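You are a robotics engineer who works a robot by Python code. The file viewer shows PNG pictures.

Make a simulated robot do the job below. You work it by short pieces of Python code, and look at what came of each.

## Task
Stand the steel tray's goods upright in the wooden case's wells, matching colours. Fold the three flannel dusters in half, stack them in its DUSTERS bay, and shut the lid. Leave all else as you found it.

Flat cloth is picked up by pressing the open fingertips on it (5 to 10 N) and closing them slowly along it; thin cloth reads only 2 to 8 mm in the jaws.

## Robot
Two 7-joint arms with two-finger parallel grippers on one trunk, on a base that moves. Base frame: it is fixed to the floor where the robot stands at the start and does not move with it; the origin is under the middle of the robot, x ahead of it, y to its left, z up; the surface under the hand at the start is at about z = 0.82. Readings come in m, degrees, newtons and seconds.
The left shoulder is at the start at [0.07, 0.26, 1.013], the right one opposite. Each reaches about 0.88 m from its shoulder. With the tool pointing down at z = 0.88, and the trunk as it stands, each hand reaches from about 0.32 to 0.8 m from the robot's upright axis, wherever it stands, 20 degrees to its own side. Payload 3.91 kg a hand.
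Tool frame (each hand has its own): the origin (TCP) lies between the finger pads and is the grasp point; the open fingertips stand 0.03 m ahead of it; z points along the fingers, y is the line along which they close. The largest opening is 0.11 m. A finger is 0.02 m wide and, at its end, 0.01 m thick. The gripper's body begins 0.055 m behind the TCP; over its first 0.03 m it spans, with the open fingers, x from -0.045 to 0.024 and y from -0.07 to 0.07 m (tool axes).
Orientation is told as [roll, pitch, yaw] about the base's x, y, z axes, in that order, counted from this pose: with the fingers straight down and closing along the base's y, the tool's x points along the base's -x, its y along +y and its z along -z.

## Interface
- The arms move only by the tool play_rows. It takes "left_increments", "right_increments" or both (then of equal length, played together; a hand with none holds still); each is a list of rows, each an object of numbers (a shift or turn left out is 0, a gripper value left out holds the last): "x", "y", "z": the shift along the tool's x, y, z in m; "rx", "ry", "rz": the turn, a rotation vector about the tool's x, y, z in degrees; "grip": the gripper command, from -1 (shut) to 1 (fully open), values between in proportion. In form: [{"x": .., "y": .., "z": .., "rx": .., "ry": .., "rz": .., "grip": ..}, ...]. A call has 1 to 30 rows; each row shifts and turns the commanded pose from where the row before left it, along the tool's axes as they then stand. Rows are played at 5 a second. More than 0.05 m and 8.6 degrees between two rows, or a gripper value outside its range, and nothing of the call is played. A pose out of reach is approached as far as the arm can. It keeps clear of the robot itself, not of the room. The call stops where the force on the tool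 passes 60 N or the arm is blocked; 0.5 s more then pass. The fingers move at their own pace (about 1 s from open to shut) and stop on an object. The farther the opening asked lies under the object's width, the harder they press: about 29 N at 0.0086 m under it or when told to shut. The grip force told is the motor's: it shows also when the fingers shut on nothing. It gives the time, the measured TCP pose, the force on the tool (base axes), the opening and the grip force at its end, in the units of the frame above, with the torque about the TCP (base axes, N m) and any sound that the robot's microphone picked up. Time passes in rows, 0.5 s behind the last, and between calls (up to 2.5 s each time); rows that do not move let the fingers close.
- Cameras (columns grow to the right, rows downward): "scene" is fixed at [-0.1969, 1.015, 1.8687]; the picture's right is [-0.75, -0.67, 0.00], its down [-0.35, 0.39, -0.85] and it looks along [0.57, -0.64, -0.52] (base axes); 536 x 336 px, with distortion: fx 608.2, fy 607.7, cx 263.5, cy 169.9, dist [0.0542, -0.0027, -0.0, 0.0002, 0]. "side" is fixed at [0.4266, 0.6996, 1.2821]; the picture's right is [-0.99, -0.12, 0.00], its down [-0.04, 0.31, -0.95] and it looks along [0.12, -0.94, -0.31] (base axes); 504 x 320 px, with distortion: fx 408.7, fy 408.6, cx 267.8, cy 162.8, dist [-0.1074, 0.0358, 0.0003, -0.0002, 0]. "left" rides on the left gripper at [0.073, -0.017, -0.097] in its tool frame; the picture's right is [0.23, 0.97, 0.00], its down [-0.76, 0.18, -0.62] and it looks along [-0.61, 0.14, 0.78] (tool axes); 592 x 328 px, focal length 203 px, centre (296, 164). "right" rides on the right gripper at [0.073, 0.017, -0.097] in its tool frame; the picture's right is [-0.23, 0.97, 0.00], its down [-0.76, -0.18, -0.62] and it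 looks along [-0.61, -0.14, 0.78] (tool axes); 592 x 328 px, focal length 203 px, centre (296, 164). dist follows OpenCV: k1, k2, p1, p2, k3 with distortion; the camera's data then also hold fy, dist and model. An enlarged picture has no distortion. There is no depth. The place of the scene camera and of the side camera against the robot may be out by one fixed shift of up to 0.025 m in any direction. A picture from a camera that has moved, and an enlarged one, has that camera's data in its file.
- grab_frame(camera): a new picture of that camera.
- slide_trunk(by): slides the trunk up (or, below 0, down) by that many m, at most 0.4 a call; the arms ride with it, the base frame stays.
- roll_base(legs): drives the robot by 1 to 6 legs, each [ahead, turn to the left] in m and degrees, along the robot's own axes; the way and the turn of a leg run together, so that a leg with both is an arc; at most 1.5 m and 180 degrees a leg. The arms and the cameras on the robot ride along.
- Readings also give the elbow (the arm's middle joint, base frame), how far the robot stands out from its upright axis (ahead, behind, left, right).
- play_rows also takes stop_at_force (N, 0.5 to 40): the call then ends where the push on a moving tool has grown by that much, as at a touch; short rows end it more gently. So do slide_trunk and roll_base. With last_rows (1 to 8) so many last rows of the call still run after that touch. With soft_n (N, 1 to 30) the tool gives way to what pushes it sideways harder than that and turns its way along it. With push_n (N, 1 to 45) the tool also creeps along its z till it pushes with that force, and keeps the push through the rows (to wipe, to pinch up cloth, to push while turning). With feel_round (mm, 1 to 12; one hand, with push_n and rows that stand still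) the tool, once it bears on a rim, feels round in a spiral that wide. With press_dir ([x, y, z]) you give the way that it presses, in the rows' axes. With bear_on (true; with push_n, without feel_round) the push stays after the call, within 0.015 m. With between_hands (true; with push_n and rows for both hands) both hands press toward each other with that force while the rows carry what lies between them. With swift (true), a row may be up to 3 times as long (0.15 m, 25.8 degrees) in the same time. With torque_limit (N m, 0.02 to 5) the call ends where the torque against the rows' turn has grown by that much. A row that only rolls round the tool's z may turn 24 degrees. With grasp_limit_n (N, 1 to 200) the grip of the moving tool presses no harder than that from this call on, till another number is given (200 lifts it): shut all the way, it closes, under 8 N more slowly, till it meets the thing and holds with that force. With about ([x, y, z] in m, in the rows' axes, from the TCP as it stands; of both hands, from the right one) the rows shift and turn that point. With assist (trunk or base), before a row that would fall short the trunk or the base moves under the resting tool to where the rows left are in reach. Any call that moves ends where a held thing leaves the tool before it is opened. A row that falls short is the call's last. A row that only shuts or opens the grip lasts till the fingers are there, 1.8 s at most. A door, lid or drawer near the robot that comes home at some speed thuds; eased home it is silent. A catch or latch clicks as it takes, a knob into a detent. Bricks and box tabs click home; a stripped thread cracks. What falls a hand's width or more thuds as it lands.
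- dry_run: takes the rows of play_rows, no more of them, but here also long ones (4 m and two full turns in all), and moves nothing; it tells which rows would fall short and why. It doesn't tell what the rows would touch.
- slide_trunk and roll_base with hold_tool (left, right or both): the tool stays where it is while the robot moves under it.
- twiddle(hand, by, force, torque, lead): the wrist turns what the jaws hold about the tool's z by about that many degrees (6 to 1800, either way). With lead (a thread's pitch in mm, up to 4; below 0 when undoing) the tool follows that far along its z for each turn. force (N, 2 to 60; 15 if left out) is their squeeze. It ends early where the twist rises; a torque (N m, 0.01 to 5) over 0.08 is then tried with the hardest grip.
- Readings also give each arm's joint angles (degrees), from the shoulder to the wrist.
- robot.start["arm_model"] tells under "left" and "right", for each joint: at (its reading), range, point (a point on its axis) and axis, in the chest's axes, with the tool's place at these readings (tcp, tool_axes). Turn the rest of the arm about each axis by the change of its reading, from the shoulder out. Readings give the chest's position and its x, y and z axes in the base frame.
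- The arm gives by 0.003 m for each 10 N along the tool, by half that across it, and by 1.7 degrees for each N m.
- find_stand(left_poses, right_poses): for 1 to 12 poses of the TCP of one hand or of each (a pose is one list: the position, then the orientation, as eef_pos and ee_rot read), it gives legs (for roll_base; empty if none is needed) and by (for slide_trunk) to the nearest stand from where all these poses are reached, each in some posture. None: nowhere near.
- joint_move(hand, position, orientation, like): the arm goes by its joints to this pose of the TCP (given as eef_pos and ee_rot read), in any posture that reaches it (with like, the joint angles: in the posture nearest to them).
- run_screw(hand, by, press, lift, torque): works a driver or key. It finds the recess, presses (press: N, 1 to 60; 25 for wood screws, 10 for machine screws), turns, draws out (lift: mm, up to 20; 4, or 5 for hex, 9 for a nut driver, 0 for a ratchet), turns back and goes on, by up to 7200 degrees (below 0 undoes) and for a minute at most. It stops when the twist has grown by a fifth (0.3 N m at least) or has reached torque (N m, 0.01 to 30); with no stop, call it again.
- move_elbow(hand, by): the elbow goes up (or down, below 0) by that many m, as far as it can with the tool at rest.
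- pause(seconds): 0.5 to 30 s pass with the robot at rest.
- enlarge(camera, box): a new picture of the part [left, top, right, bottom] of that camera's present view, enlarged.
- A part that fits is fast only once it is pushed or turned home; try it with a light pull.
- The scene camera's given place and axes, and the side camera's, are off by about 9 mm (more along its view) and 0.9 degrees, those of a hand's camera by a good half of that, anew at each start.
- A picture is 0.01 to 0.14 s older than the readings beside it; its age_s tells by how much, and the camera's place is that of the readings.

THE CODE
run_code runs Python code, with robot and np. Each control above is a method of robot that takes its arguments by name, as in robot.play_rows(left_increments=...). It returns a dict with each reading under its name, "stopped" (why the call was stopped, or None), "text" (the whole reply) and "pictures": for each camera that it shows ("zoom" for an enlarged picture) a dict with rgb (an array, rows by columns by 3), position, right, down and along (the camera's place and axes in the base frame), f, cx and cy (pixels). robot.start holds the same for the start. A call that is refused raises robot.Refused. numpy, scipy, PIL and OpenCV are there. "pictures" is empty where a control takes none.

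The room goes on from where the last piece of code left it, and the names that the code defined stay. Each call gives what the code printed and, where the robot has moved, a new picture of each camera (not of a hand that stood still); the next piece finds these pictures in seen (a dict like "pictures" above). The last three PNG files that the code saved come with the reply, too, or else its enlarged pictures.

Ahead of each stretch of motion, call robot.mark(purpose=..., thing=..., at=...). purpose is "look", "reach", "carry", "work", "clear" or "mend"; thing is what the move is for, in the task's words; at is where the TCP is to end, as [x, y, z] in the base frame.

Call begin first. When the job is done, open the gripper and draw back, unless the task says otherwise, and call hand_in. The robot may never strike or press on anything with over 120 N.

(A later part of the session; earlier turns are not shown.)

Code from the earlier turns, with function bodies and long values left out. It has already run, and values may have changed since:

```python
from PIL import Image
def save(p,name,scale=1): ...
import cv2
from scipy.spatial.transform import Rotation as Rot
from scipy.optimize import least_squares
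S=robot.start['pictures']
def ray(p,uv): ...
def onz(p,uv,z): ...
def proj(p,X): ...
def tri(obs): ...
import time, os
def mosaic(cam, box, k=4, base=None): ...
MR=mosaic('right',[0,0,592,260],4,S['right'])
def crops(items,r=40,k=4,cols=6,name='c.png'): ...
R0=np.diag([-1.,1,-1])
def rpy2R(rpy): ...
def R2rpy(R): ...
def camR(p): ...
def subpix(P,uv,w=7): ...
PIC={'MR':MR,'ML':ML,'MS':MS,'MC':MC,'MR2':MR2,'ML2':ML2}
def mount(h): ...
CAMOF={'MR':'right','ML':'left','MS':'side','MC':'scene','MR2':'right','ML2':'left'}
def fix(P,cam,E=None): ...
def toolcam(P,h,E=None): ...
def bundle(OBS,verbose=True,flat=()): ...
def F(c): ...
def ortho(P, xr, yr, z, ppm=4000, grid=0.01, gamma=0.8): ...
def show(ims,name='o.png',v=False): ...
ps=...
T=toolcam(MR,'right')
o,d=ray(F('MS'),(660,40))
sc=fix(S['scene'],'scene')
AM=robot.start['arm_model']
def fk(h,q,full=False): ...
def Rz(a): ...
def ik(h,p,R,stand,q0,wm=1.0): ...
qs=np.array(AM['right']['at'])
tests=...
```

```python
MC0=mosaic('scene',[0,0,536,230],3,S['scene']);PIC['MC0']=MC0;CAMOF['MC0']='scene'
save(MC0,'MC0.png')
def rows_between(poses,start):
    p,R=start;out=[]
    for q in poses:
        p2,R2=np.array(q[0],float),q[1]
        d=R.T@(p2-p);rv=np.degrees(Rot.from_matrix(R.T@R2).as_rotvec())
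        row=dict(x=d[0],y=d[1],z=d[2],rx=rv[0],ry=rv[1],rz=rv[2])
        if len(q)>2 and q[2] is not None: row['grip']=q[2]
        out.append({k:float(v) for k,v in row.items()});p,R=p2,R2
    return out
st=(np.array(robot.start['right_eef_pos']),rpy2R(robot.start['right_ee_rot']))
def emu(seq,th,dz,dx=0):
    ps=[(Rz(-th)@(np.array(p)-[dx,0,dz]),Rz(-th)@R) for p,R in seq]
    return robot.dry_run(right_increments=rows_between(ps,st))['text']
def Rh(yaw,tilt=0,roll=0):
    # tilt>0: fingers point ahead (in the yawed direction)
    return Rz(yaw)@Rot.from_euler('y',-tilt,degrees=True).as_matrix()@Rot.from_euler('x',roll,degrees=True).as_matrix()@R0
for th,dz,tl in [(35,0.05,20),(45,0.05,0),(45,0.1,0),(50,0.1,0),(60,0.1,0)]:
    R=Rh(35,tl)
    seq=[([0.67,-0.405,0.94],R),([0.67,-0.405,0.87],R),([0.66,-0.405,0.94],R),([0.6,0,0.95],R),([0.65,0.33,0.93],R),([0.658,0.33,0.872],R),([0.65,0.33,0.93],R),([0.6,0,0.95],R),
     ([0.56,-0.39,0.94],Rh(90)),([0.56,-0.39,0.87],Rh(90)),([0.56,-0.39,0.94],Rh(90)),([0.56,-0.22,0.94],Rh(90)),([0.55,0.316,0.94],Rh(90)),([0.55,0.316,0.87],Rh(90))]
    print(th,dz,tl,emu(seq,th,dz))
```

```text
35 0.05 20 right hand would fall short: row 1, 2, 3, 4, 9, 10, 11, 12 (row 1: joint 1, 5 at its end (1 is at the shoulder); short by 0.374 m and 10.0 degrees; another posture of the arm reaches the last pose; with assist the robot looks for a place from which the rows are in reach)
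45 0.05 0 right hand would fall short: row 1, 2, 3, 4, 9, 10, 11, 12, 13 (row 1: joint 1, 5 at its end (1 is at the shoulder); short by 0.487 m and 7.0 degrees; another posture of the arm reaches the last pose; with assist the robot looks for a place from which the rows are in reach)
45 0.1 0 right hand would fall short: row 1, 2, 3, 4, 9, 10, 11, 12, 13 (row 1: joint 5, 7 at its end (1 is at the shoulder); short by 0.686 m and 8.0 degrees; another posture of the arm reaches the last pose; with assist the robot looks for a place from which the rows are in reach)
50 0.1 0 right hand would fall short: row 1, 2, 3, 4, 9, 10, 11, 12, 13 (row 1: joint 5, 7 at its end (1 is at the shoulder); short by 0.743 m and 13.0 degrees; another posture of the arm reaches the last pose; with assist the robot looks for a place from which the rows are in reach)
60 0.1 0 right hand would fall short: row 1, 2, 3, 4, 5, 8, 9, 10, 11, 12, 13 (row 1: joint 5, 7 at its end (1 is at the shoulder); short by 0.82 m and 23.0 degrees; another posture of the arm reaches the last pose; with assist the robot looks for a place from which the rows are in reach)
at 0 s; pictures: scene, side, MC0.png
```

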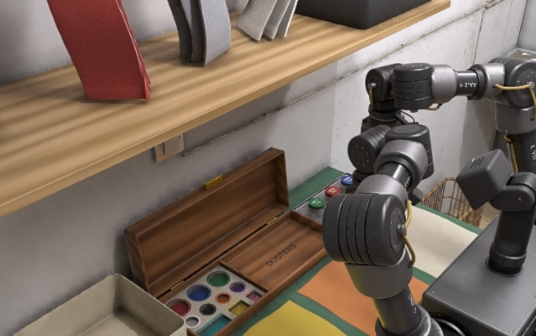

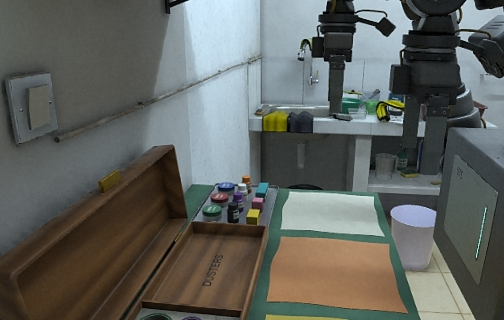

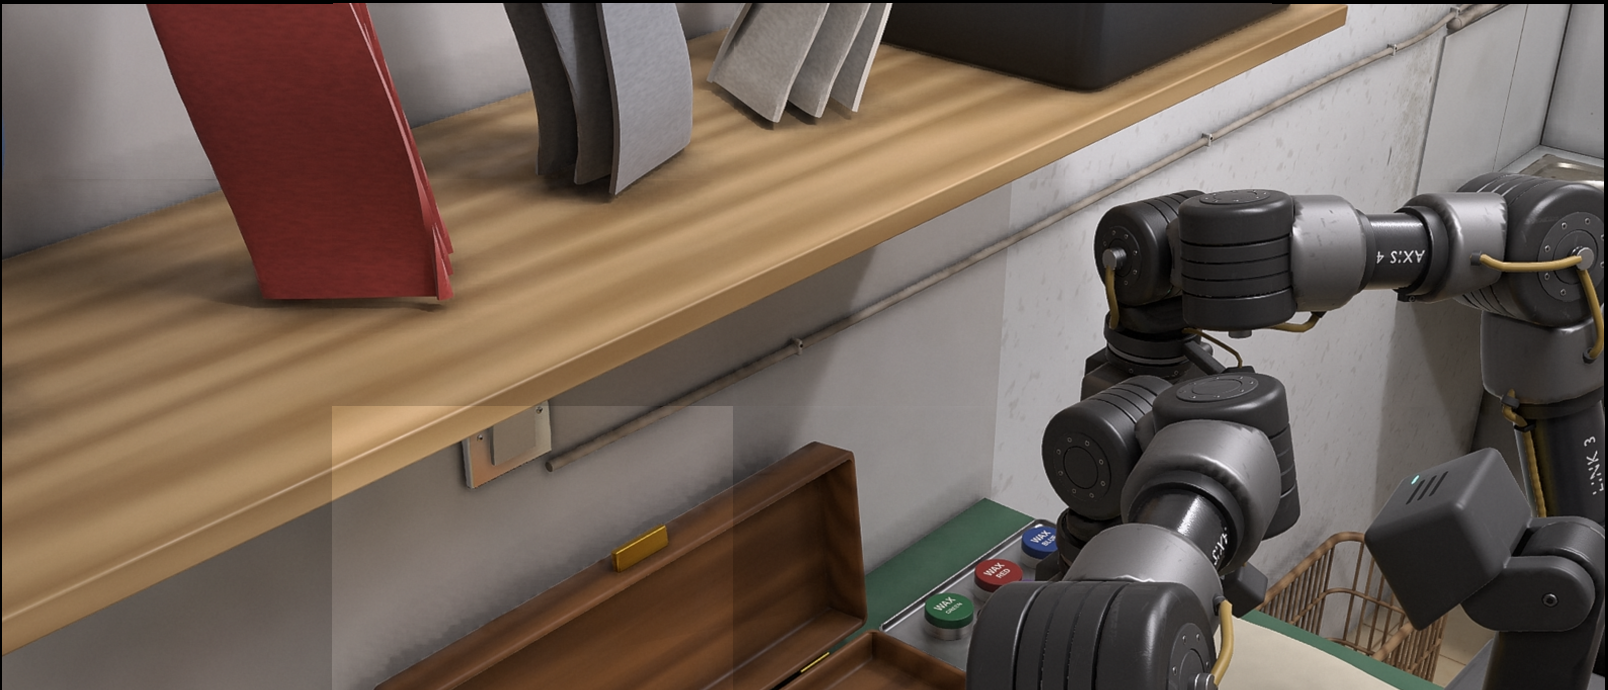

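```python
for uv in [(2,260),(730,30)]:
    o,d=ray(F('MC0'),uv);X=o+d*(0.8-o[0])/d[0];print('back',X)
zs=X[2]
for uv in [(2,625),(1345,8)]: Xf=onz(F('MC0'),uv,zs);print('front',Xf)
for uv in [(2,655),(1345,25)]:
    o,d=ray(F('MC0'),uv);print('bottom',o+d*(Xf[0]-o[0])/d[0])
for h in ('right','left'):
    P,Rt,pts,axs=fk(h,np.zeros(7),True);print(h);print(pts);print(axs);print(P);print(Rt)
```

```text
back [0.8    0.566  1.4456]
back [ 0.8    -0.0662  1.4436]
front [0.4505 0.7573 1.4436]
front [ 0.454  -0.4583  1.4436]
bottom [0.454  0.7592 1.4277]
bottom [ 0.454  -0.4637  1.4279]
right
[[ 0.0699 -0.1879  0.0001]
 [ 0.0699 -0.2602  0.0001]
 [ 0.0699 -0.2603 -0.1133]
 [ 0.101  -0.2603 -0.3783]
 [ 0.07   -0.2602 -0.6104]
 [ 0.0701 -0.2602 -0.6878]
 [ 0.0701 -0.2602 -0.7428]]
[[ 0.     -1.     -0.0001]
 [-1.     -0.     -0.    ]
 [ 0.      0.0001 -1.    ]
 [ 0.     -1.     -0.0001]
 [-1.      0.     -0.0001]
 [ 0.     -1.     -0.    ]
 [ 0.0002  0.0001 -1.    ]]
[ 0.0701 -0.2602 -0.8778]
[[-1.      0.      0.0002]
 [ 0.      1.      0.0001]
 [-0.0002  0.0001 -1.    ]]
left
[[ 0.0699  0.1877  0.0001]
 [ 0.0699  0.2601  0.0001]
 [ 0.0699  0.2601 -0.1134]
 [ 0.1009  0.2602 -0.3783]
 [ 0.07    0.2602 -0.6103]
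 [ 0.0701  0.2602 -0.6878]
 [ 0.0702  0.2602 -0.7428]]
[[ 0.     -1.     -0.0001]
 [ 1.      0.      0.0001]
 [-0.0002 -0.0002  1.    ]
 [-0.     -1.     -0.0002]
 [ 1.     -0.0001  0.0003]
 [-0.0001 -1.     -0.0001]
 [-0.0003 -0.0001  1.    ]]
[ 0.0702  0.2602 -0.8778]
[[-1.      0.0002  0.0003]
 [ 0.0002  1.      0.0001]
 [-0.0003  0.0001 -1.    ]]
at 0 s; pictures: none, as the robot has not moved
```

```python
def Rax(ax,a):
    a=np.radians(np.asarray(a,float));c,s=np.cos(a),np.sin(a);M=np.zeros(a.shape+(3,3))
    i,j,k={'x':(0,1,2),'y':(1,2,0),'z':(2,0,1)}[ax]
    M[...,i,i]=1;M[...,j,j]=c;M[...,k,k]=c;M[...,j,k]=-s;M[...,k,j]=s;return M
E_S=np.array([-0.031,0,0.3784]);W_E=np.array([0.031,0,0.232])
Q4=np.linspace(2,144,400);SV=W_E+Rax('y',Q4)@E_S;SD=np.linalg.norm(SV,axis=1)
i0=np.argmax(SD);Q4,SV,SD=Q4[i0:],SV[i0:],SD[i0:]
def allik(h,p,R,stand,step=3):
    x,y,th,z=stand;pc=Rz(-th)@(np.array(p)-[x,y,z]);Rc=Rz(-th)@R
    sg=-1 if h=='right' else 1
    sh=np.array([0.0699,0.2602*sg,0]);R7=Rc@R0.T;w6=pc+0.19*R7[:,2]
    q7=np.arange(-171,172,step);q6=np.arange(-115,116,2.0)
    R6=R7@Rax('z',-sg*q7)
    def ev(R6,q6):
        R5=R6@Rax('y',q6);w5=w6+0.0774*R5[...,:,2]
        s=np.einsum('...ji,...j->...i',R5,sh-w5);d=np.linalg.norm(s,axis=-1)
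        q4=np.interp(-d,-SD,Q4);ok=(d<SD[0])&(d>SD[-1])
        return R5,s,q4,ok,np.interp(q4,Q4,SV[:,0])-s[...,0]
    R5,s,q4,ok,g=ev(R6[:,None],q6[None,:]+0*q7[:,None])
    I,J=np.nonzero(ok[:,:-1]&ok[:,1:]&(g[:,:-1]*g[:,1:]<0))
    if not len(I): return np.zeros((0,7))
    a6=q6[J]+2*g[I,J]/(g[I,J]-g[I,J+1]);R5,s,q4,ok,g=ev(R6[I],a6)
    sz=np.interp(q4,Q4,SV[:,2])
    a=np.degrees(np.arctan2(s[:,1]*np.sign(sz),s[:,2]*np.sign(sz)))   # link5 = forearm*Rx(a)
    R4=R5@Rax('x',-a);R3=R4@Rax('y',q4)
    e=Rot.from_matrix(R3).as_euler('YXZ',degrees=True)
    out=[]
    for e1,e2,e3 in ((e[:,0],e[:,1],e[:,2]),(e[:,0]+180,180-e[:,1],e[:,2]+180)):
        w=lambda v:(v+180)%360-180
        out.append(np.stack([w(-e1),w(sg*e2),w(sg*e3),q4,sg*a,a6,q7[I]],1))
    q=np.vstack(out);lo,hi=np.array(AM[h]['range']).T
    return q[((q>=lo)&(q<=hi)).all(1)]
q=allik('right',st[0],st[1],(0,0,0,1.013));print(len(q),q[np.argmin(np.abs(q-qs).sum(1))])
LO,HI=np.array(AM['right']['range']).T
def margin(q): return np.minimum(q-LO,HI-q).min(-1)
def best(h,p,R,stand,fam=None):
    q=allik(h,p,R,stand)
    if fam is not None and len(q): q=q[fam(q)]
    if not len(q): return None,-1
    i=np.argmax(margin(q));return q[i],margin(q)[i]
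def keyposes(yt,tl):
    R=Rh(yt,tl)
    return {'Wred':([0.658,0.33,0.872],R),'Wred_up':([0.65,0.32,0.94],R),'Wwhite':([0.6,0.34,0.89],R),'Wteal':([0.5485,0.316,0.874],Rh(90)),'Wpink':([0.5485,0.18,0.94],Rh(90)),'mid':([0.6,-0.05,0.95],R),'mid90':([0.58,-0.05,0.95],Rh(90)),
'Gblue':([0.67,-0.405,0.87],R),'Gorange':([0.612,-0.42,0.95],R),'Gteal':([0.56,-0.39,0.87],Rh(90)),'Gteal_up':([0.56,-0.39,0.94],Rh(90)),'Gyel':([0.56,-0.22,0.94],Rh(90))}
print(list(keyposes(0,0)))
for famn,fam in (('down',lambda q:(q[:,5]<10)&(q[:,2]>-90)),('any',None)):
  for th in (40,50,60):
    for dz in (0.1,0.2,0.3,0.4):
        print(famn,th,dz,[int(best('right',p,R,(0,0,th,1.013+dz),fam)[1]) for p,R in keyposes(35,0).values()],[int(best('right',p,R,(0,0,th,1.013+dz),fam)[1]) for p,R in keyposes(35,20).values()])
```

```text
5 [ 163.4313    0.0492 -118.5437   83.9926  -81.6649   75.2728  159.    ]
['Wred', 'Wred_up', 'Wwhite', 'Wteal', 'Wpink', 'mid', 'mid90', 'Gblue', 'Gorange', 'Gteal', 'Gteal_up', 'Gyel']
down 40 0.1 [15, -1, -1, -1, -1, -1, -1, -1, -1, 17, -1, -1] [10, 0, 2, -1, -1, -1, -1, 23, -1, 17, -1, -1]
down 40 0.2 [19, 14, 14, -1, -1, 13, 13, 18, 5, 33, 29, 14] [23, 11, 15, -1, -1, 9, 13, 28, 27, 33, 29, 14]
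down 40 0.3 [-1, 20, 18, 16, -1, 3, 15, 32, 37, 43, 35, 22] [29, 25, 26, 16, -1, 13, 15, 25, 36, 43, 35, 22]
down 40 0.4 [-1, -1, -1, 17, 8, 10, 15, 36, 52, 57, 46, 31] [-1, 31, 25, 17, 8, 33, 15, 39, 50, 57, 46, 31]
down 50 0.1 [-1, -1, -1, -1, -1, -1, -1, 2, -1, 17, -1, -1] [2, -1, -1, -1, -1, 4, -1, 15, -1, 17, -1, -1]
down 50 0.2 [8, -1, 1, -1, 0, 16, 13, 20, 9, 35, 30, -1] [16, 5, 9, -1, 0, 6, 13, 36, 15, 35, 30, -1]
down 50 0.3 [29, 9, 16, 8, 2, 13, 21, 16, 38, 43, 37, 20] [35, 19, 27, 8, 2, 14, 21, 46, 24, 43, 37, 20]
down 50 0.4 [-1, 31, 27, 27, 10, 20, 23, 33, 13, 24, 47, 26] [38, 37, 38, 27, 10, 28, 23, 33, 42, 24, 47, 26]
down 60 0.1 [-1, -1, -1, -1, -1, -1, -1, 0, -1, 4, -1, -1] [10, 8, 4, -1, -1, 1, -1, 4, -1, 4, -1, -1]
down 60 0.2 [8, 4, 7, 2, 9, 13, 9, 15, 4, 27, 23, 12] [11, 10, 5, 2, 9, 3, 9, 10, 0, 27, 23, 12]
down 60 0.3 [20, 16, 11, 8, 9, 20, 16, 9, 26, 40, 31, 20] [30, 14, 20, 8, 9, -1, 16, 26, 6, 40, 31, 20]
down 60 0.4 [36, 22, 30, 24, 11, 32, 28, 35, 9, 31, 21, 31] [45, 35, 42, 24, 11, 20, 28, 32, 26, 31, 21, 31]
any 40 0.1 [15, -1, 14, 19, 17, 10, 11, 37, 31, 28, 27, -1] [22, 19, 13, 19, 17, -1, 11, 31, 20, 28, 27, -1]
any 40 0.2 [19, 14, 16, 20, 22, 13, 13, 40, 40, 33, 29, 14] [26, 21, 19, 20, 22, 9, 13, 39, 27, 33, 29, 14]
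any 40 0.3 [-1, 20, 18, 22, 22, 18, 19, 36, 41, 43, 35, 22] [29, 27, 27, 22, 22, 20, 19, 51, 36, 43, 35, 22]
any 40 0.4 [-1, -1, -1, 17, 25, 25, 28, 49, 52, 57, 46, 31] [-1, 31, 25, 17, 25, 33, 28, 64, 50, 57, 46, 31]
any 50 0.1 [15, 12, 16, 20, 18, 13, -1, 33, 25, 29, 28, 8] [16, 13, 7, 20, 18, 4, -1, 25, 16, 29, 28, 8]
any 50 0.2 [19, 18, 18, 22, 14, 16, 13, 37, 33, 35, 30, -1] [22, 16, 13, 22, 14, 6, 13, 36, 26, 35, 30, -1]
any 50 0.3 [29, 20, 23, 24, 22, 13, 21, 49, 40, 43, 37, 20] [35, 22, 27, 24, 22, 14, 21, 47, 38, 43, 37, 20]
any 50 0.4 [-1, 31, 27, 28, 27, 29, 28, 58, 49, 34, 47, 32] [38, 37, 38, 28, 27, 28, 28, 52, 42, 34, 47, 32]
any 60 0.1 [18, 17, 11, 18, 9, -1, 7, 30, 20, 27, 19, 10] [10, 10, 4, 18, 9, 1, 7, 21, 13, 27, 19, 10]
any 60 0.2 [20, 17, 13, 21, 9, 13, 9, 39, 29, 36, 30, 12] [17, 10, 7, 21, 9, 3, 9, 19, 14, 36, 30, 12]
any 60 0.3 [25, 22, 19, 24, 16, 20, 16, 43, 36, 41, 36, 20] [30, 19, 20, 24, 16, -1, 16, 26, 13, 41, 36, 20]
any 60 0.4 [36, 26, 30, 31, 25, 32, 28, 48, 30, 42, 39, 31] [45, 35, 42, 31, 25, 20, 28, 35, 26, 42, 39, 31]
at 0 s; pictures: none, as the robot has not moved
```

```python
def allik(h,p,R,stand,step=2):
    x,y,th,z=stand;pc=Rz(-th)@(np.array(p)-[x,y,z]);Rc=Rz(-th)@R
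    sg=-1 if h=='right' else 1
    sh=np.array([0.0699,0.2602*sg,0]);R7=Rc@R0.T;w6=pc+0.19*R7[:,2]
    q7=np.arange(-172,173,step)*1.0;q6=np.arange(-116,117,step)*1.0
    def ev(q7,q6):
        R5=R7@Rax('z',-sg*q7)@Rax('y',q6);w5=w6+0.0774*R5[...,:,2]
        s=np.einsum('...ji,...j->...i',R5,sh-w5);d=np.linalg.norm(s,axis=-1)
        q4=np.interp(-d,-SD,Q4);ok=(d<SD[0])&(d>SD[-1])
        return R5,s,q4,ok,np.interp(q4,Q4,SV[:,0])-s[...,0]
    R5,s,q4,ok,g=ev(q7[:,None],q6[None,:])
    I,J=np.nonzero(ok[:,:-1]&ok[:,1:]&(g[:,:-1]*g[:,1:]<0))
    a6=q6[J]+step*g[I,J]/(g[I,J]-g[I,J+1]);a7=q7[I]
    I,J=np.nonzero(ok[:-1]&ok[1:]&(g[:-1]*g[1:]<0))
    a6=np.r_[a6,q6[J]];a7=np.r_[a7,q7[I]+step*g[I,J]/(g[I,J]-g[I+1,J])]
    if not len(a6): return np.zeros((0,7))
    R5,s,q4,ok,g=ev(a7,a6)
    sz=np.interp(q4,Q4,SV[:,2])
    a=np.degrees(np.arctan2(s[:,1]*np.sign(sz),s[:,2]*np.sign(sz)))
    R4=R5@Rax('x',-a);R3=R4@Rax('y',q4)
    e=Rot.from_matrix(R3).as_euler('YXZ',degrees=True);out=[]
    for e1,e2,e3 in ((e[:,0],e[:,1],e[:,2]),(e[:,0]+180,180-e[:,1],e[:,2]+180)):
        w=lambda v:(v+180)%360-180
        out.append(np.stack([w(-e1),w(sg*e2),w(sg*e3),q4,sg*a,a6,a7],1))
    q=np.vstack(out);lo,hi=np.array(AM[h]['range']).T
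    return q[((q>=lo)&(q<=hi)).all(1)]
def elbow(h,q,stand):
    sg=-1 if h=='right' else 1
    R=Rax('y',-q[...,0])@Rax('x',sg*q[...,1])@Rax('z',sg*q[...,2])
    return (np.array([0.0699,0.2602*sg,0])-R@E_S)@Rz(stand[2]).T+[stand[0],stand[1],stand[3]]
for th,dz in ((45,0.25),(50,0.3),(50,0.35)):
    stand=(0,0,th,1.013+dz);print(th,dz)
    for n,(p,R) in keyposes(35,0).items():
        q,m=best('right',p,R,stand)
        if q is not None: print('  ',n,np.round(q),int(m),np.round(elbow('right',q,stand),2))
def emu2(seq,th,dz):
    ps=[(st[0]-[0,0,dz],st[1])]
    p0,R_=seq[0]
    ps+=[(np.array(p0)-[0,0,dz],R_)]+[(Rz(-th*k)@(np.array(p0)-[0,0,dz]),Rz(-th*k)@R_) for k in (0.5,1)]
    ps+=[(Rz(-th)@(np.array(p)-[0,0,dz]),Rz(-th)@R) for p,R in seq[1:]]
    return robot.dry_run(right_increments=rows_between(ps,st))['text']
for th,dz,tl in [(40,0.25,20),(45,0.25,0),(45,0.3,0),(50,0.3,0),(50,0.35,0),(45,0.35,15)]:
    R=Rh(35,tl)
    seq=[([0.6,-0.25,1.0],R),([0.67,-0.405,0.87],R),([0.66,-0.405,0.94],R),([0.6,0,0.95],R),([0.65,0.33,0.93],R),([0.658,0.33,0.872],R),([0.65,0.33,0.93],R),([0.6,0,0.95],R),
     ([0.56,-0.39,0.94],Rh(90)),([0.56,-0.39,0.87],Rh(90)),([0.56,-0.39,0.94],Rh(90)),([0.56,-0.22,0.94],Rh(90)),([0.55,0.316,0.94],Rh(90)),([0.55,0.316,0.87],Rh(90))]
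    print(th,dz,tl,emu2(seq,th,dz))
```

```text
45 0.25
   Wred [ 61.   3.  -1.  28. -48. -87.  56.] 25 [0.49 0.1  1.1 ]
   Wred_up [  93.    6. -128.   39.  -67.   30.  138.] 17 [0.51 0.12 1.26]
   Wwhite [  89.    4. -125.   44.  -63.   23.  146.] 21 [0.5  0.13 1.24]
   Wteal [  90.   10. -122.   66.  -61.   12.  104.] 23 [0.53 0.1  1.24]
   Wpink [ 102.   32. -123.  103.  -62.    4.  114.] 22 [ 0.59 -0.02  1.32]
   mid [-49. 130.   8. 121. -37.   1. 152.] 17 [ 0.58 -0.19  1.4 ]
   mid90 [103.  -5. 119. 124.  60.  -4. 110.] 18 [0.49 0.13 1.34]
   Gblue [ 18. 101. -73.  82. -36.  16.  92.] 46 [ 0.5 -0.4  1.3]
   Gorange [125.  53. 106.  99.  43.  14. 125.] 41 [ 0.58 -0.24  1.37]
   Gteal [ 33. 109. -96. 106. -28.   2.  42.] 37 [ 0.45 -0.43  1.34]
   Gteal_up [119.  50. 106. 111.  47.   4.  64.] 32 [ 0.59 -0.22  1.36]
   Gyel [  8. 107. -45. 128. -50.  -7.  72.] 16 [ 0.5  -0.39  1.36]
50 0.3
   Wred [ 54.   8.   1.  32. -48. -84.  56.] 30 [0.49 0.1  1.12]
   Wred_up [  89.   16. -125.   48.  -62.   22.  143.] 21 [0.54 0.12 1.29]
   Wwhite [  84.   12. -123.   49.  -60.   17.  148.] 24 [0.53 0.14 1.26]
   Wteal [  84.   17. -120.   68.  -58.    6.  104.] 25 [0.54 0.11 1.26]
   Wpink [  96.   38. -125.  104.  -59.   -3.  114.] 22 [ 0.61 -0.01  1.33]
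   mid [  99.   77. -124.  118.  -67.  -10.  144.] 17 [ 0.59 -0.26  1.31]
   mid90 [ 98.   5. 124. 123.  56. -11. 108.] 21 [0.53 0.14 1.35]
   Gblue [ 22.  98. -94.  77. -19.  19.  98.] 49 [ 0.53 -0.36  1.33]
   Gorange [128.  65. 106.  94.  37.  12. 123.] 40 [ 0.59 -0.26  1.39]
   Gteal [-14. 103. -82. 101.   7.   2.  52.] 43 [ 0.54 -0.34  1.37]
   Gteal_up [124.  63. 108. 107.  39.   2.  62.] 37 [ 0.59 -0.24  1.39]
   Gyel [  76.  105. -108.  123.  -61.  -13.   64.] 20 [ 0.48 -0.41  1.32]
50 0.35
   Wred [ 50.   5.  -0.  30. -19. -80.  30.] 27 [0.47 0.1  1.15]
   Wred_up [  82.   13. -123.   38.  -61.   22.  138.] 23 [0.53 0.13 1.3 ]
   Wwhite [ 48.   5.  -2.  39. -55. -84.  68.] 27 [0.46 0.1  1.13]
   Wteal [  77.   15. -118.   58.  -57.    4.   98.] 26 [0.53 0.12 1.26]
   Wpink [  88.   37. -122.   99.  -57.   -6.  110.] 24 [ 0.61 -0.01  1.34]
   mid [  88.   75. -122.  113.  -58.  -13.  140.] 24 [ 0.6  -0.25  1.34]
   mid90 [  86.   75. -120.  117.  -59.  -16.   88.] 25 [ 0.6  -0.25  1.34]
   Gblue [  44.   90. -120.   70.  -14.   20.  100.] 26 [ 0.54 -0.35  1.33]
   Gorange [  4. 105. -92.  91.  -2.  14. 104.] 41 [ 0.53 -0.36  1.43]
   Gteal [ -1.  95. -91.  94.   2.   2.  50.] 50 [ 0.53 -0.36  1.37]
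   Gteal_up [ -2. 106. -91. 103.   3.   3.  50.] 41 [ 0.53 -0.35  1.44]
   Gyel [  65.   99. -111.  118.  -46.  -16.   61.] 25 [ 0.51 -0.38  1.37]
40 0.25 20 right hand would fall short: row 1, 2 (row 1: joint 5, 7 at its end (1 is at the shoulder); short by 0.203 m and 0.0 degrees; another posture of the arm reaches the last pose; with assist the robot looks for a place from which the rows are in reach)
45 0.25 0 right hand would fall short: row 1, 2, 4, 5, 6, 7 (row 1: joint 5, 7 at its end (1 is at the shoulder); short by 0.203 m and 0.0 degrees; another posture of the arm reaches the last pose; with assist the robot looks for a place from which the rows are in reach)
45 0.3 0 right hand would fall short: row 1, 2, 9 (row 1: joint 5, 7 at its end (1 is at the shoulder); short by 0.253 m and 0.0 degrees; another posture of the arm reaches the last pose; with assist the robot looks for a place from which the rows are in reach)
50 0.3 0 right hand would fall short: row 1, 2 (row 1: joint 5, 7 at its end (1 is at the shoulder); short by 0.253 m and 0.0 degrees; another posture of the arm reaches the last pose; with assist the robot looks for a place from which the rows are in reach)
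Traceback (most recent call last):
  File "code14", line 47, in <module>
    print(th,dz,tl,emu2(seq,th,dz))
                   ~~~~^^^^^^^^^^^
  File "code14", line 42, in emu2
    return robot.dry_run(right_increments=rows_between(ps,st))['text']
           ~~~~~~~~~~~~~^^^^^^^^^^^^^^^^^^^^^^^^^^^^^^^^^^^^^^
Refused: row 17 goes too far
at 0 s; pictures: scene, side
```

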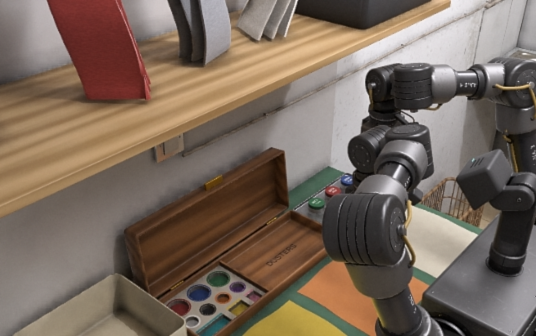

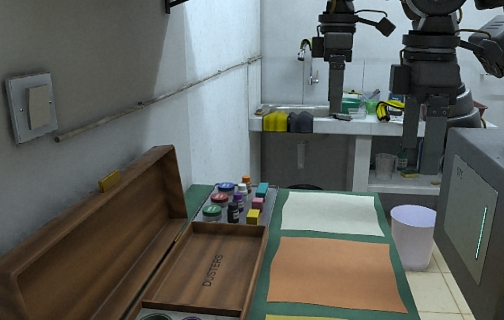

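```python
def shelfclear(e):
    dx=np.maximum(0.45-e[...,0],0);dz=np.maximum(1.428-e[...,2],0)+np.maximum(e[...,2]-1.444,0)*0
    return np.hypot(dx,dz)-0.065
famR=lambda q:(q[:,2]<-30)
def evalp(h,poses,stand,fam=famR):
    ms=[];cl=[]
    for p,R in poses:
        q=allik(h,p,R,stand,3)
        q=q[fam(q)] if len(q) else q
        if not len(q): ms.append(-1);cl.append(9);continue
        ms.append(int(margin(q).max()));cl.append(shelfclear(elbow(h,q,stand)).min())
    return ms,round(min(cl),3)
def roundset(yg,yw,tl):
    Rg,Rw,Rm=Rh(yg,tl),Rh(yw,tl),Rh((yg+yw)/2,tl)
    return [([0.67,-0.405,0.87],Rg),([0.612,-0.42,0.94],Rg),([0.67,-0.236,0.87],Rg),([0.612,-0.223,0.89],Rg),([0.612,-0.223,0.95],Rg),([0.62,-0.1,0.95],Rm),([0.62,0.05,0.95],Rm),([0.6,0.184,0.94],Rw),([0.6,0.34,0.89],Rw),([0.658,0.33,0.93],Rw),([0.658,0.33,0.87],Rw)]
def blockset(tl):
    R=Rh(90,tl)
    return [([0.56,-0.39,0.87],R),([0.56,-0.39,0.93],R),([0.56,-0.22,0.87],R),([0.56,-0.22,0.93],R),([0.58,-0.05,0.93],R),([0.5485,0.18,0.93],R),([0.5485,0.316,0.93],R),([0.5485,0.316,0.87],R)]
for th in (20,30,40):
    for dz in (0.05,0.12,0.2,0.28):
        stand=(0,0,th,1.013+dz)
        print(th,dz,'r15',*evalp('right',roundset(35,35,15),stand),'r28',*evalp('right',roundset(35,40,28),stand),'b0',*evalp('right',blockset(0),stand),'b20',*evalp('right',blockset(20),stand))
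```

```text
20 0.05 r15 [12, 6, 18, 15, 8, 15, 20, 19, -1, -1, -1] 0.051 r28 [18, 17, 21, 22, 7, 20, 20, 20, 4, -1, 4] 0.048 b0 [-1, -1, 7, 9, 19, 17, -1, -1] 0.053 b20 [12, 9, 13, 16, 27, 32, 10, 11] 0.065
20 0.12 r15 [19, 6, 22, 21, 12, 18, 20, 20, -1, -1, -1] 0.01 r28 [28, 23, 31, 23, 11, 19, 21, 20, 5, 4, 4] 0.01 b0 [6, -1, 13, 9, 20, 17, -1, -1] 0.033 b20 [12, 13, 23, 16, 28, 33, 11, 11] 0.007
20 0.2 r15 [26, 12, 28, 26, 19, 23, 23, 20, -1, -1, -1] -0.033 r28 [40, 39, 39, 28, 20, 26, 26, 25, 6, 4, 2] -0.019 b0 [14, 8, 20, 16, 21, 17, -1, -1] 0.006 b20 [25, 12, 32, 18, 31, 32, 10, 9] -0.022
20 0.28 r15 [37, 26, 36, 31, 25, 24, 27, 23, -1, -1, -1] -0.044 r28 [53, 8, 49, 36, 30, 33, 33, 31, 4, 1, -1] -0.032 b0 [26, 19, 25, 20, 21, 17, -1, -1] -0.004 b20 [36, 28, 36, 27, 32, 33, 8, 4] -0.03
30 0.05 r15 [26, 26, 9, 3, 0, 8, 16, 13, 10, 0, 6] 0.04 r28 [36, 27, 7, 2, 1, 16, 14, 13, 20, 20, 22] 0.033 b0 [25, 16, 2, -1, 14, 21, 5, 7] 0.044 b20 [29, 25, 2, -1, 21, 28, 27, 27] 0.033
30 0.12 r15 [31, 30, 18, 11, -1, 11, 15, 13, 11, 6, 6] -0.013 r28 [43, 32, 27, 0, 6, 7, 16, 14, 21, 22, 22] -0.015 b0 [30, 26, -1, -1, 11, 22, 7, 7] -0.029 b20 [36, 29, 6, -1, 24, 31, 27, 27] -0.003
30 0.2 r15 [30, 38, 27, 19, 12, 18, 17, 16, 11, 5, -1] -0.04 r28 [49, 37, 36, -1, -1, 18, 20, 18, 22, 22, 22] -0.024 b0 [29, 31, 16, 5, 16, 22, 7, 5] -0.052 b20 [43, 38, 26, 12, 27, 31, 28, 27] -0.046
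30 0.28 r15 [44, 45, 37, 32, 25, 26, 23, 20, 11, -1, -1] -0.052 r28 [0, 42, 44, 30, 23, 24, 29, 26, 21, 22, 19] -0.036 b0 [26, 29, 26, 12, 20, 23, 4, -1] -0.061 b20 [50, 45, 36, 29, 33, 33, 27, 25] -0.039
40 0.05 r15 [29, 18, 20, 16, 9, -1, 10, 7, 14, 18, 21] 0.02 r28 [27, 18, 24, -1, -1, -1, 10, 6, 14, 20, 22] 0.033 b0 [21, 17, -1, -1, 3, 16, 16, 20] 0.029 b20 [22, 18, 16, 17, -1, 28, 30, 30] 0.027
40 0.12 r15 [34, 23, 31, 17, 16, -1, 11, 6, 16, 21, 23] -0.038 r28 [30, 19, 26, 9, -1, -1, 11, 6, 17, 23, 25] 0.001 b0 [27, 23, 0, -1, -1, 19, 20, 20] -0.034 b20 [26, 22, 18, 17, -1, 29, 31, 32] -0.007
40 0.2 r15 [41, 28, 32, 22, 18, 11, 14, 9, 20, 22, 25] -0.065 r28 [38, 24, 31, 18, 14, -1, 13, 11, 22, 26, 30] -0.024 b0 [33, 30, 5, 3, 16, 20, 20, 21] -0.053 b20 [34, 28, 24, 20, 19, 31, 31, 34] -0.046
40 0.28 r15 [49, 35, 42, 29, 24, 23, 20, 14, 25, 27, 27] -0.065 r28 [48, 36, 39, 26, 20, 18, 25, 20, 30, 32, 36] -0.053 b0 [41, 35, 26, 7, 21, 23, 21, 22] -0.065 b20 [44, 36, 32, 26, 24, 35, 34, 37] -0.052
at 0 s; pictures: none, as the robot has not moved
```

```python
GOOD={'green':(0.6705,-0.2358),'red':(0.6705,-0.3205),'blue':(0.6705,-0.4052),'black':(0.612,-0.2225),'purple':(0.612,-0.2883),'white':(0.612,-0.3545),'orange':(0.612,-0.4205),'yellow':(0.5605,-0.2205),'pink':(0.5605,-0.2965),'teal':(0.5605,-0.3895)}
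WELL={'green':(0.6582,0.194),'red':(0.6582,0.3297),'blue':(0.6582,0.2618),'black':(0.6003,0.2877),'purple':(0.6003,0.1841),'white':(0.6003,0.3395),'orange':(0.6003,0.2359),'yellow':(0.5485,0.2342),'pink':(0.5485,0.1803),'teal':(0.5485,0.3158)}
def itemseq(n,yg,yw,tl,z=0.868):
    g=np.r_[GOOD[n],z];w=np.r_[WELL[n],z+0.006];Rg,Rw=Rh(yg,tl),Rh(yw,tl);u=np.array([0,0,0.06])
    g=g-Rg[:,2]*[1,1,0]*0.026;w=w-Rw[:,2]*[1,1,0]*0.026
    return [(g+u,Rg),(g,Rg),(g+u,Rg),(w+u,Rw),(w,Rw),(w+u,Rw)]
cfg={'green':(35,35,15),'blue':(35,35,20),'red':(35,35,27),'black':(30,30,12),'purple':(30,30,0),'white':(35,35,20),'orange':(30,30,10),'yellow':(90,90,10),'pink':(90,90,0),'teal':(90,90,15)}
for th,dz in ((26,0.0),(26,0.06),(28,0.08)):
    for grp in (('green','blue'),('blue','red'),('red','black'),('black','purple'),('white','orange'),('orange','yellow'),('yellow','pink'),('pink','teal')):
        seq=sum([itemseq(n,*cfg[n]) for n in grp],[])
        print(th,dz,grp,emu(seq,th,dz)[:150])
show([ortho(F(c),(0.535,0.585),(-0.44,-0.19),z,4000) for z in (0.851,0.8555) for c in ('MR','ML','MS')],'o1.png',True)
show([ortho(F(c),(0.59,0.635),(-0.44,-0.19),0.873,4000) for c in ('MR','ML','MS')],'o2.png',True)
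```

```text
26 0.0 ('green', 'blue') right hand would fall short: row 7, 8, 9, 10 (row 7: joint 3, 5 at its end (1 is at the shoulder); short by 0.069 m and 0.0 degrees; another posture o
26 0.0 ('blue', 'red') right hand would fall short: row 1, 2, 3, 4 (row 1: joint 1, 5 at its end (1 is at the shoulder); short by 0.21 m and 7.0 degrees; another posture of 
26 0.0 ('red', 'black') every row is in reach
26 0.0 ('black', 'purple') right hand would fall short: row 7, 9 (row 7: joint 3, 5 at its end (1 is at the shoulder); short by 0.018 m and 0.0 degrees; another posture of the a
26 0.0 ('white', 'orange') right hand would fall short: row 1, 2, 3, 4, 7, 8, 9, 10 (row 1: joint 1, 5 at its end (1 is at the shoulder); short by 0.17 m and 6.0 degrees; anothe
26 0.0 ('orange', 'yellow') right hand would fall short: row 1, 2, 3, 4 (row 1: joint 1, 5 at its end (1 is at the shoulder); short by 0.259 m and 4.0 degrees; another posture of
26 0.0 ('yellow', 'pink') right hand would fall short: row 7, 8, 9 (row 7: joint 3, 5 at its end (1 is at the shoulder); short by 0.039 m and 1.0 degrees; another posture of th
26 0.0 ('pink', 'teal') right hand would fall short: row 1, 2, 3, 7, 8, 9, 10 (row 1: joint 3, 5 at its end (1 is at the shoulder); short by 0.064 m and 8.0 degrees; another 
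26 0.06 ('green', 'blue') right hand would fall short: row 7, 8, 9 (row 7: joint 3, 5 at its end (1 is at the shoulder); short by 0.035 m and 0.0 degrees; another posture of th
26 0.06 ('blue', 'red') right hand would fall short: row 1, 2, 3, 4 (row 1: joint 1, 3, 5 at its end (1 is at the shoulder); short by 0.182 m and 6.0 degrees; another posture
26 0.06 ('red', 'black') every row is in reach
26 0.06 ('black', 'purple') every row is in reach
26 0.06 ('white', 'orange') right hand would fall short: row 1, 2, 3, 4, 7, 8, 9, 10 (row 1: joint 1, 3, 5 at its end (1 is at the shoulder); short by 0.135 m and 4.0 degrees; an
26 0.06 ('orange', 'yellow') right hand would fall short: row 1, 2, 3, 4 (row 1: joint 1, 3, 5 at its end (1 is at the shoulder); short by 0.221 m and 4.0 degrees; another posture
26 0.06 ('yellow', 'pink') right hand would fall short: row 7, 8, 9 (row 7: joint 3, 5 at its end (1 is at the shoulder); short by 0.017 m and 0.0 degrees; another posture of th
26 0.06 ('pink', 'teal') right hand would fall short: row 1, 2, 3, 7, 8, 9, 10 (row 1: joint 3, 5 at its end (1 is at the shoulder); short by 0.035 m and 4.0 degrees; another 
28 0.08 ('green', 'blue') right hand would fall short: row 7, 8, 9, 10 (row 7: joint 3, 5 at its end (1 is at the shoulder); short by 0.069 m and 0.0 degrees; another posture o
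28 0.08 ('blue', 'red') right hand would fall short: row 1, 2, 3, 4 (row 1: joint 1, 3, 5 at its end (1 is at the shoulder); short by 0.225 m and 7.0 degrees; another posture
28 0.08 ('red', 'black') right hand would fall short: row 1 (row 1: joint 3, 5 at its end (1 is at the shoulder); short by 0.037 m and 2.0 degrees; another posture of the arm 
28 0.08 ('black', 'purple') right hand would fall short: row 1 (row 1: joint 5, 7 at its end (1 is at the shoulder); short by 0.395 m and 9.0 degrees; another posture of the arm 
28 0.08 ('white', 'orange') right hand would fall short: row 1, 2, 3, 4, 7, 8, 9, 10 (row 1: joint 1, 5 at its end (1 is at the shoulder); short by 0.175 m and 6.0 degrees; anoth
28 0.08 ('orange', 'yellow') right hand would fall short: row 1, 2, 3, 4 (row 1: joint 1, 5 at its end (1 is at the shoulder); short by 0.258 m and 4.0 degrees; another posture of
28 0.08 ('yellow', 'pink') right hand would fall short: row 7, 8, 9 (row 7: joint 3, 5 at its end (1 is at the shoulder); short by 0.032 m and 1.0 degrees; another posture of th
28 0.08 ('pink', 'teal') right hand would fall short: row 1, 2, 3, 7, 8, 9, 10 (row 1: joint 3, 5 at its end (1 is at the shoulder); short by 0.069 m and 7.0 degrees; another
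at 0 s; pictures: scene, side, o1.png, o2.png
```

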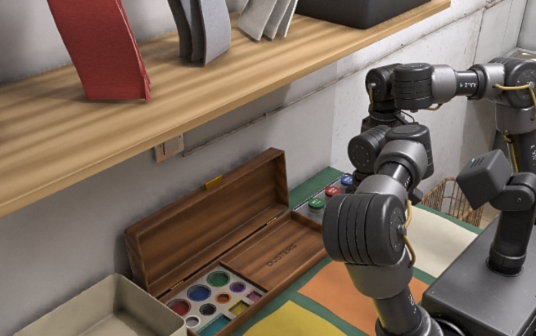

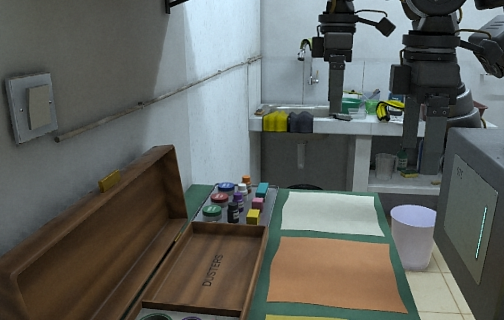

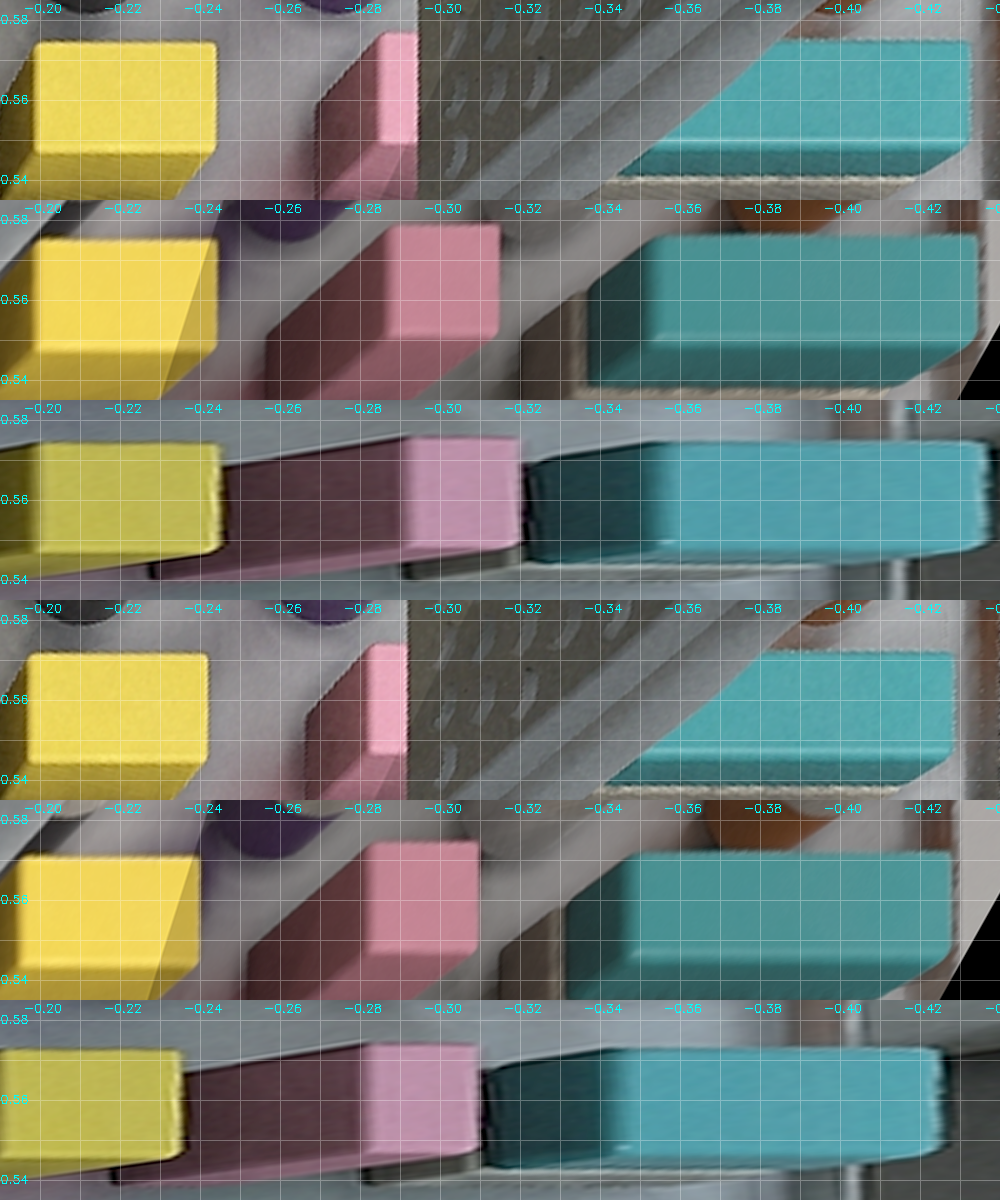

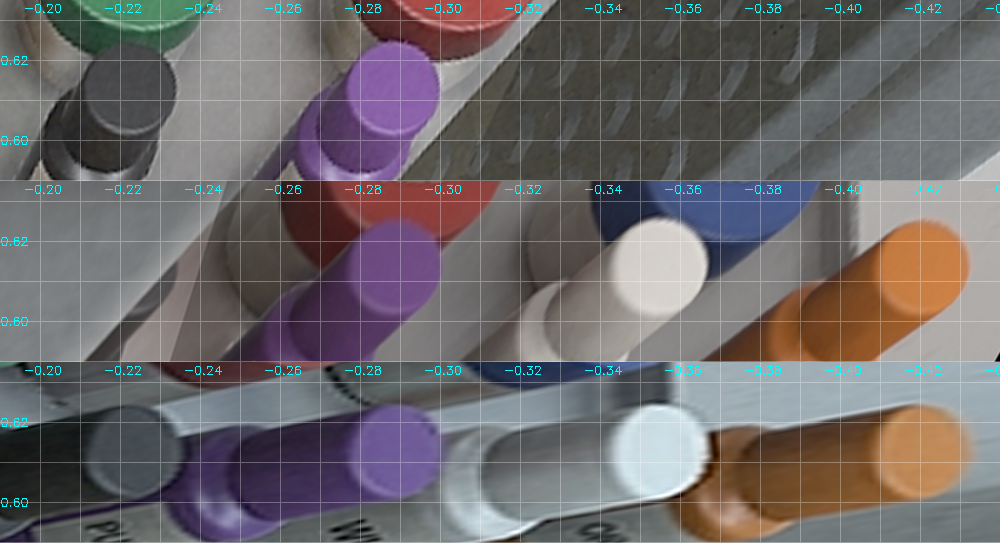

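```python
GOOD.update({'black':(0.6124,-0.2222),'purple':(0.6124,-0.2883),'white':(0.6124,-0.3544),'orange':(0.6124,-0.4205),'yellow':(0.5605,-0.221),'pink':(0.5605,-0.2953),'teal':(0.5605,-0.390)})
import re
def okrun(n,c,th,dz):
    s=itemseq(n,*c);seq=[s[3]]+s
    t=emu(seq,th,dz)
    if 'every row' in t: return 'ok'
    m=re.search(r'row ([\d, ]+) \(',t)
    return m.group(1).replace(', ','') if m else t
t0=time.time()
for th,dz in ((20,0.08),(20,0.14),(24,0.1),(24,0.16)):
    print(th,dz)
    for n,cs in {'blue':[(0,35,25),(-15,35,25),(35,35,25)],'red':[(0,40,33),(35,40,33)],'orange':[(0,35,15),(-15,35,25),(30,30,15)],'white':[(0,40,28),(35,35,28)],'black':[(0,35,20),(35,35,20)],'teal':[(90,90,0),(90,90,20)],'pink':[(90,90,0),(90,90,-15)],'yellow':[(90,90,0)]}.items():
        print('  ',n,[(c,okrun(n,c,th,dz)) for c in cs])
print(time.time()-t0)
```

```text
20 0.08
   blue [((0, 35, 25), 'ok'), ((-15, 35, 25), 'ok'), ((35, 35, 25), 'ok')]
   red [((0, 40, 33), 'ok'), ((35, 40, 33), 'ok')]
   orange [((0, 35, 15), 'ok'), ((-15, 35, 25), '245'), ((30, 30, 15), 'ok')]
   white [((0, 40, 28), '25'), ((35, 35, 28), 'ok')]
   black [((0, 35, 20), '25'), ((35, 35, 20), 'ok')]
   teal [((90, 90, 0), '124567'), ((90, 90, 20), '24')]
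   pink [((90, 90, 0), 'ok'), ((90, 90, -15), '157')]
   yellow [((90, 90, 0), 'ok')]
20 0.14
   blue [((0, 35, 25), 'ok'), ((-15, 35, 25), 'ok'), ((35, 35, 25), 'ok')]
   red [((0, 40, 33), 'ok'), ((35, 40, 33), 'ok')]
   orange [((0, 35, 15), 'ok'), ((-15, 35, 25), '25'), ((30, 30, 15), 'ok')]
   white [((0, 40, 28), 'ok'), ((35, 35, 28), 'ok')]
   black [((0, 35, 20), '25'), ((35, 35, 20), 'ok')]
   teal [((90, 90, 0), '12567'), ((90, 90, 20), 'ok')]
   pink [((90, 90, 0), 'ok'), ((90, 90, -15), 'ok')]
   yellow [((90, 90, 0), 'ok')]
24 0.1
   blue [((0, 35, 25), 'ok'), ((-15, 35, 25), 'ok'), ((35, 35, 25), 'ok')]
   red [((0, 40, 33), 'ok'), ((35, 40, 33), 'ok')]
   orange [((0, 35, 15), '2345'), ((-15, 35, 25), '23567'), ((30, 30, 15), '2345')]
   white [((0, 40, 28), '245'), ((35, 35, 28), 'ok')]
   black [((0, 35, 20), '235'), ((35, 35, 20), 'ok')]
   teal [((90, 90, 0), '1234567'), ((90, 90, 20), '2345')]
   pink [((90, 90, 0), 'ok'), ((90, 90, -15), 'ok')]
   yellow [((90, 90, 0), 'ok')]
24 0.16
   blue [((0, 35, 25), 'ok'), ((-15, 35, 25), 'ok'), ((35, 35, 25), 'ok')]
   red [((0, 40, 33), 'ok'), ((35, 40, 33), 'ok')]
   orange [((0, 35, 15), 'ok'), ((-15, 35, 25), '125'), ((30, 30, 15), 'ok')]
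   white [((0, 40, 28), '25'), ((35, 35, 28), 'ok')]
   black [((0, 35, 20), '25'), ((35, 35, 20), 'ok')]
   teal [((90, 90, 0), '124567'), ((90, 90, 20), 'ok')]
   pink [((90, 90, 0), 'ok'), ((90, 90, -15), 'ok')]
   yellow [((90, 90, 0), 'ok')]
11.018374919891357
at 0 s; pictures: scene, side
```

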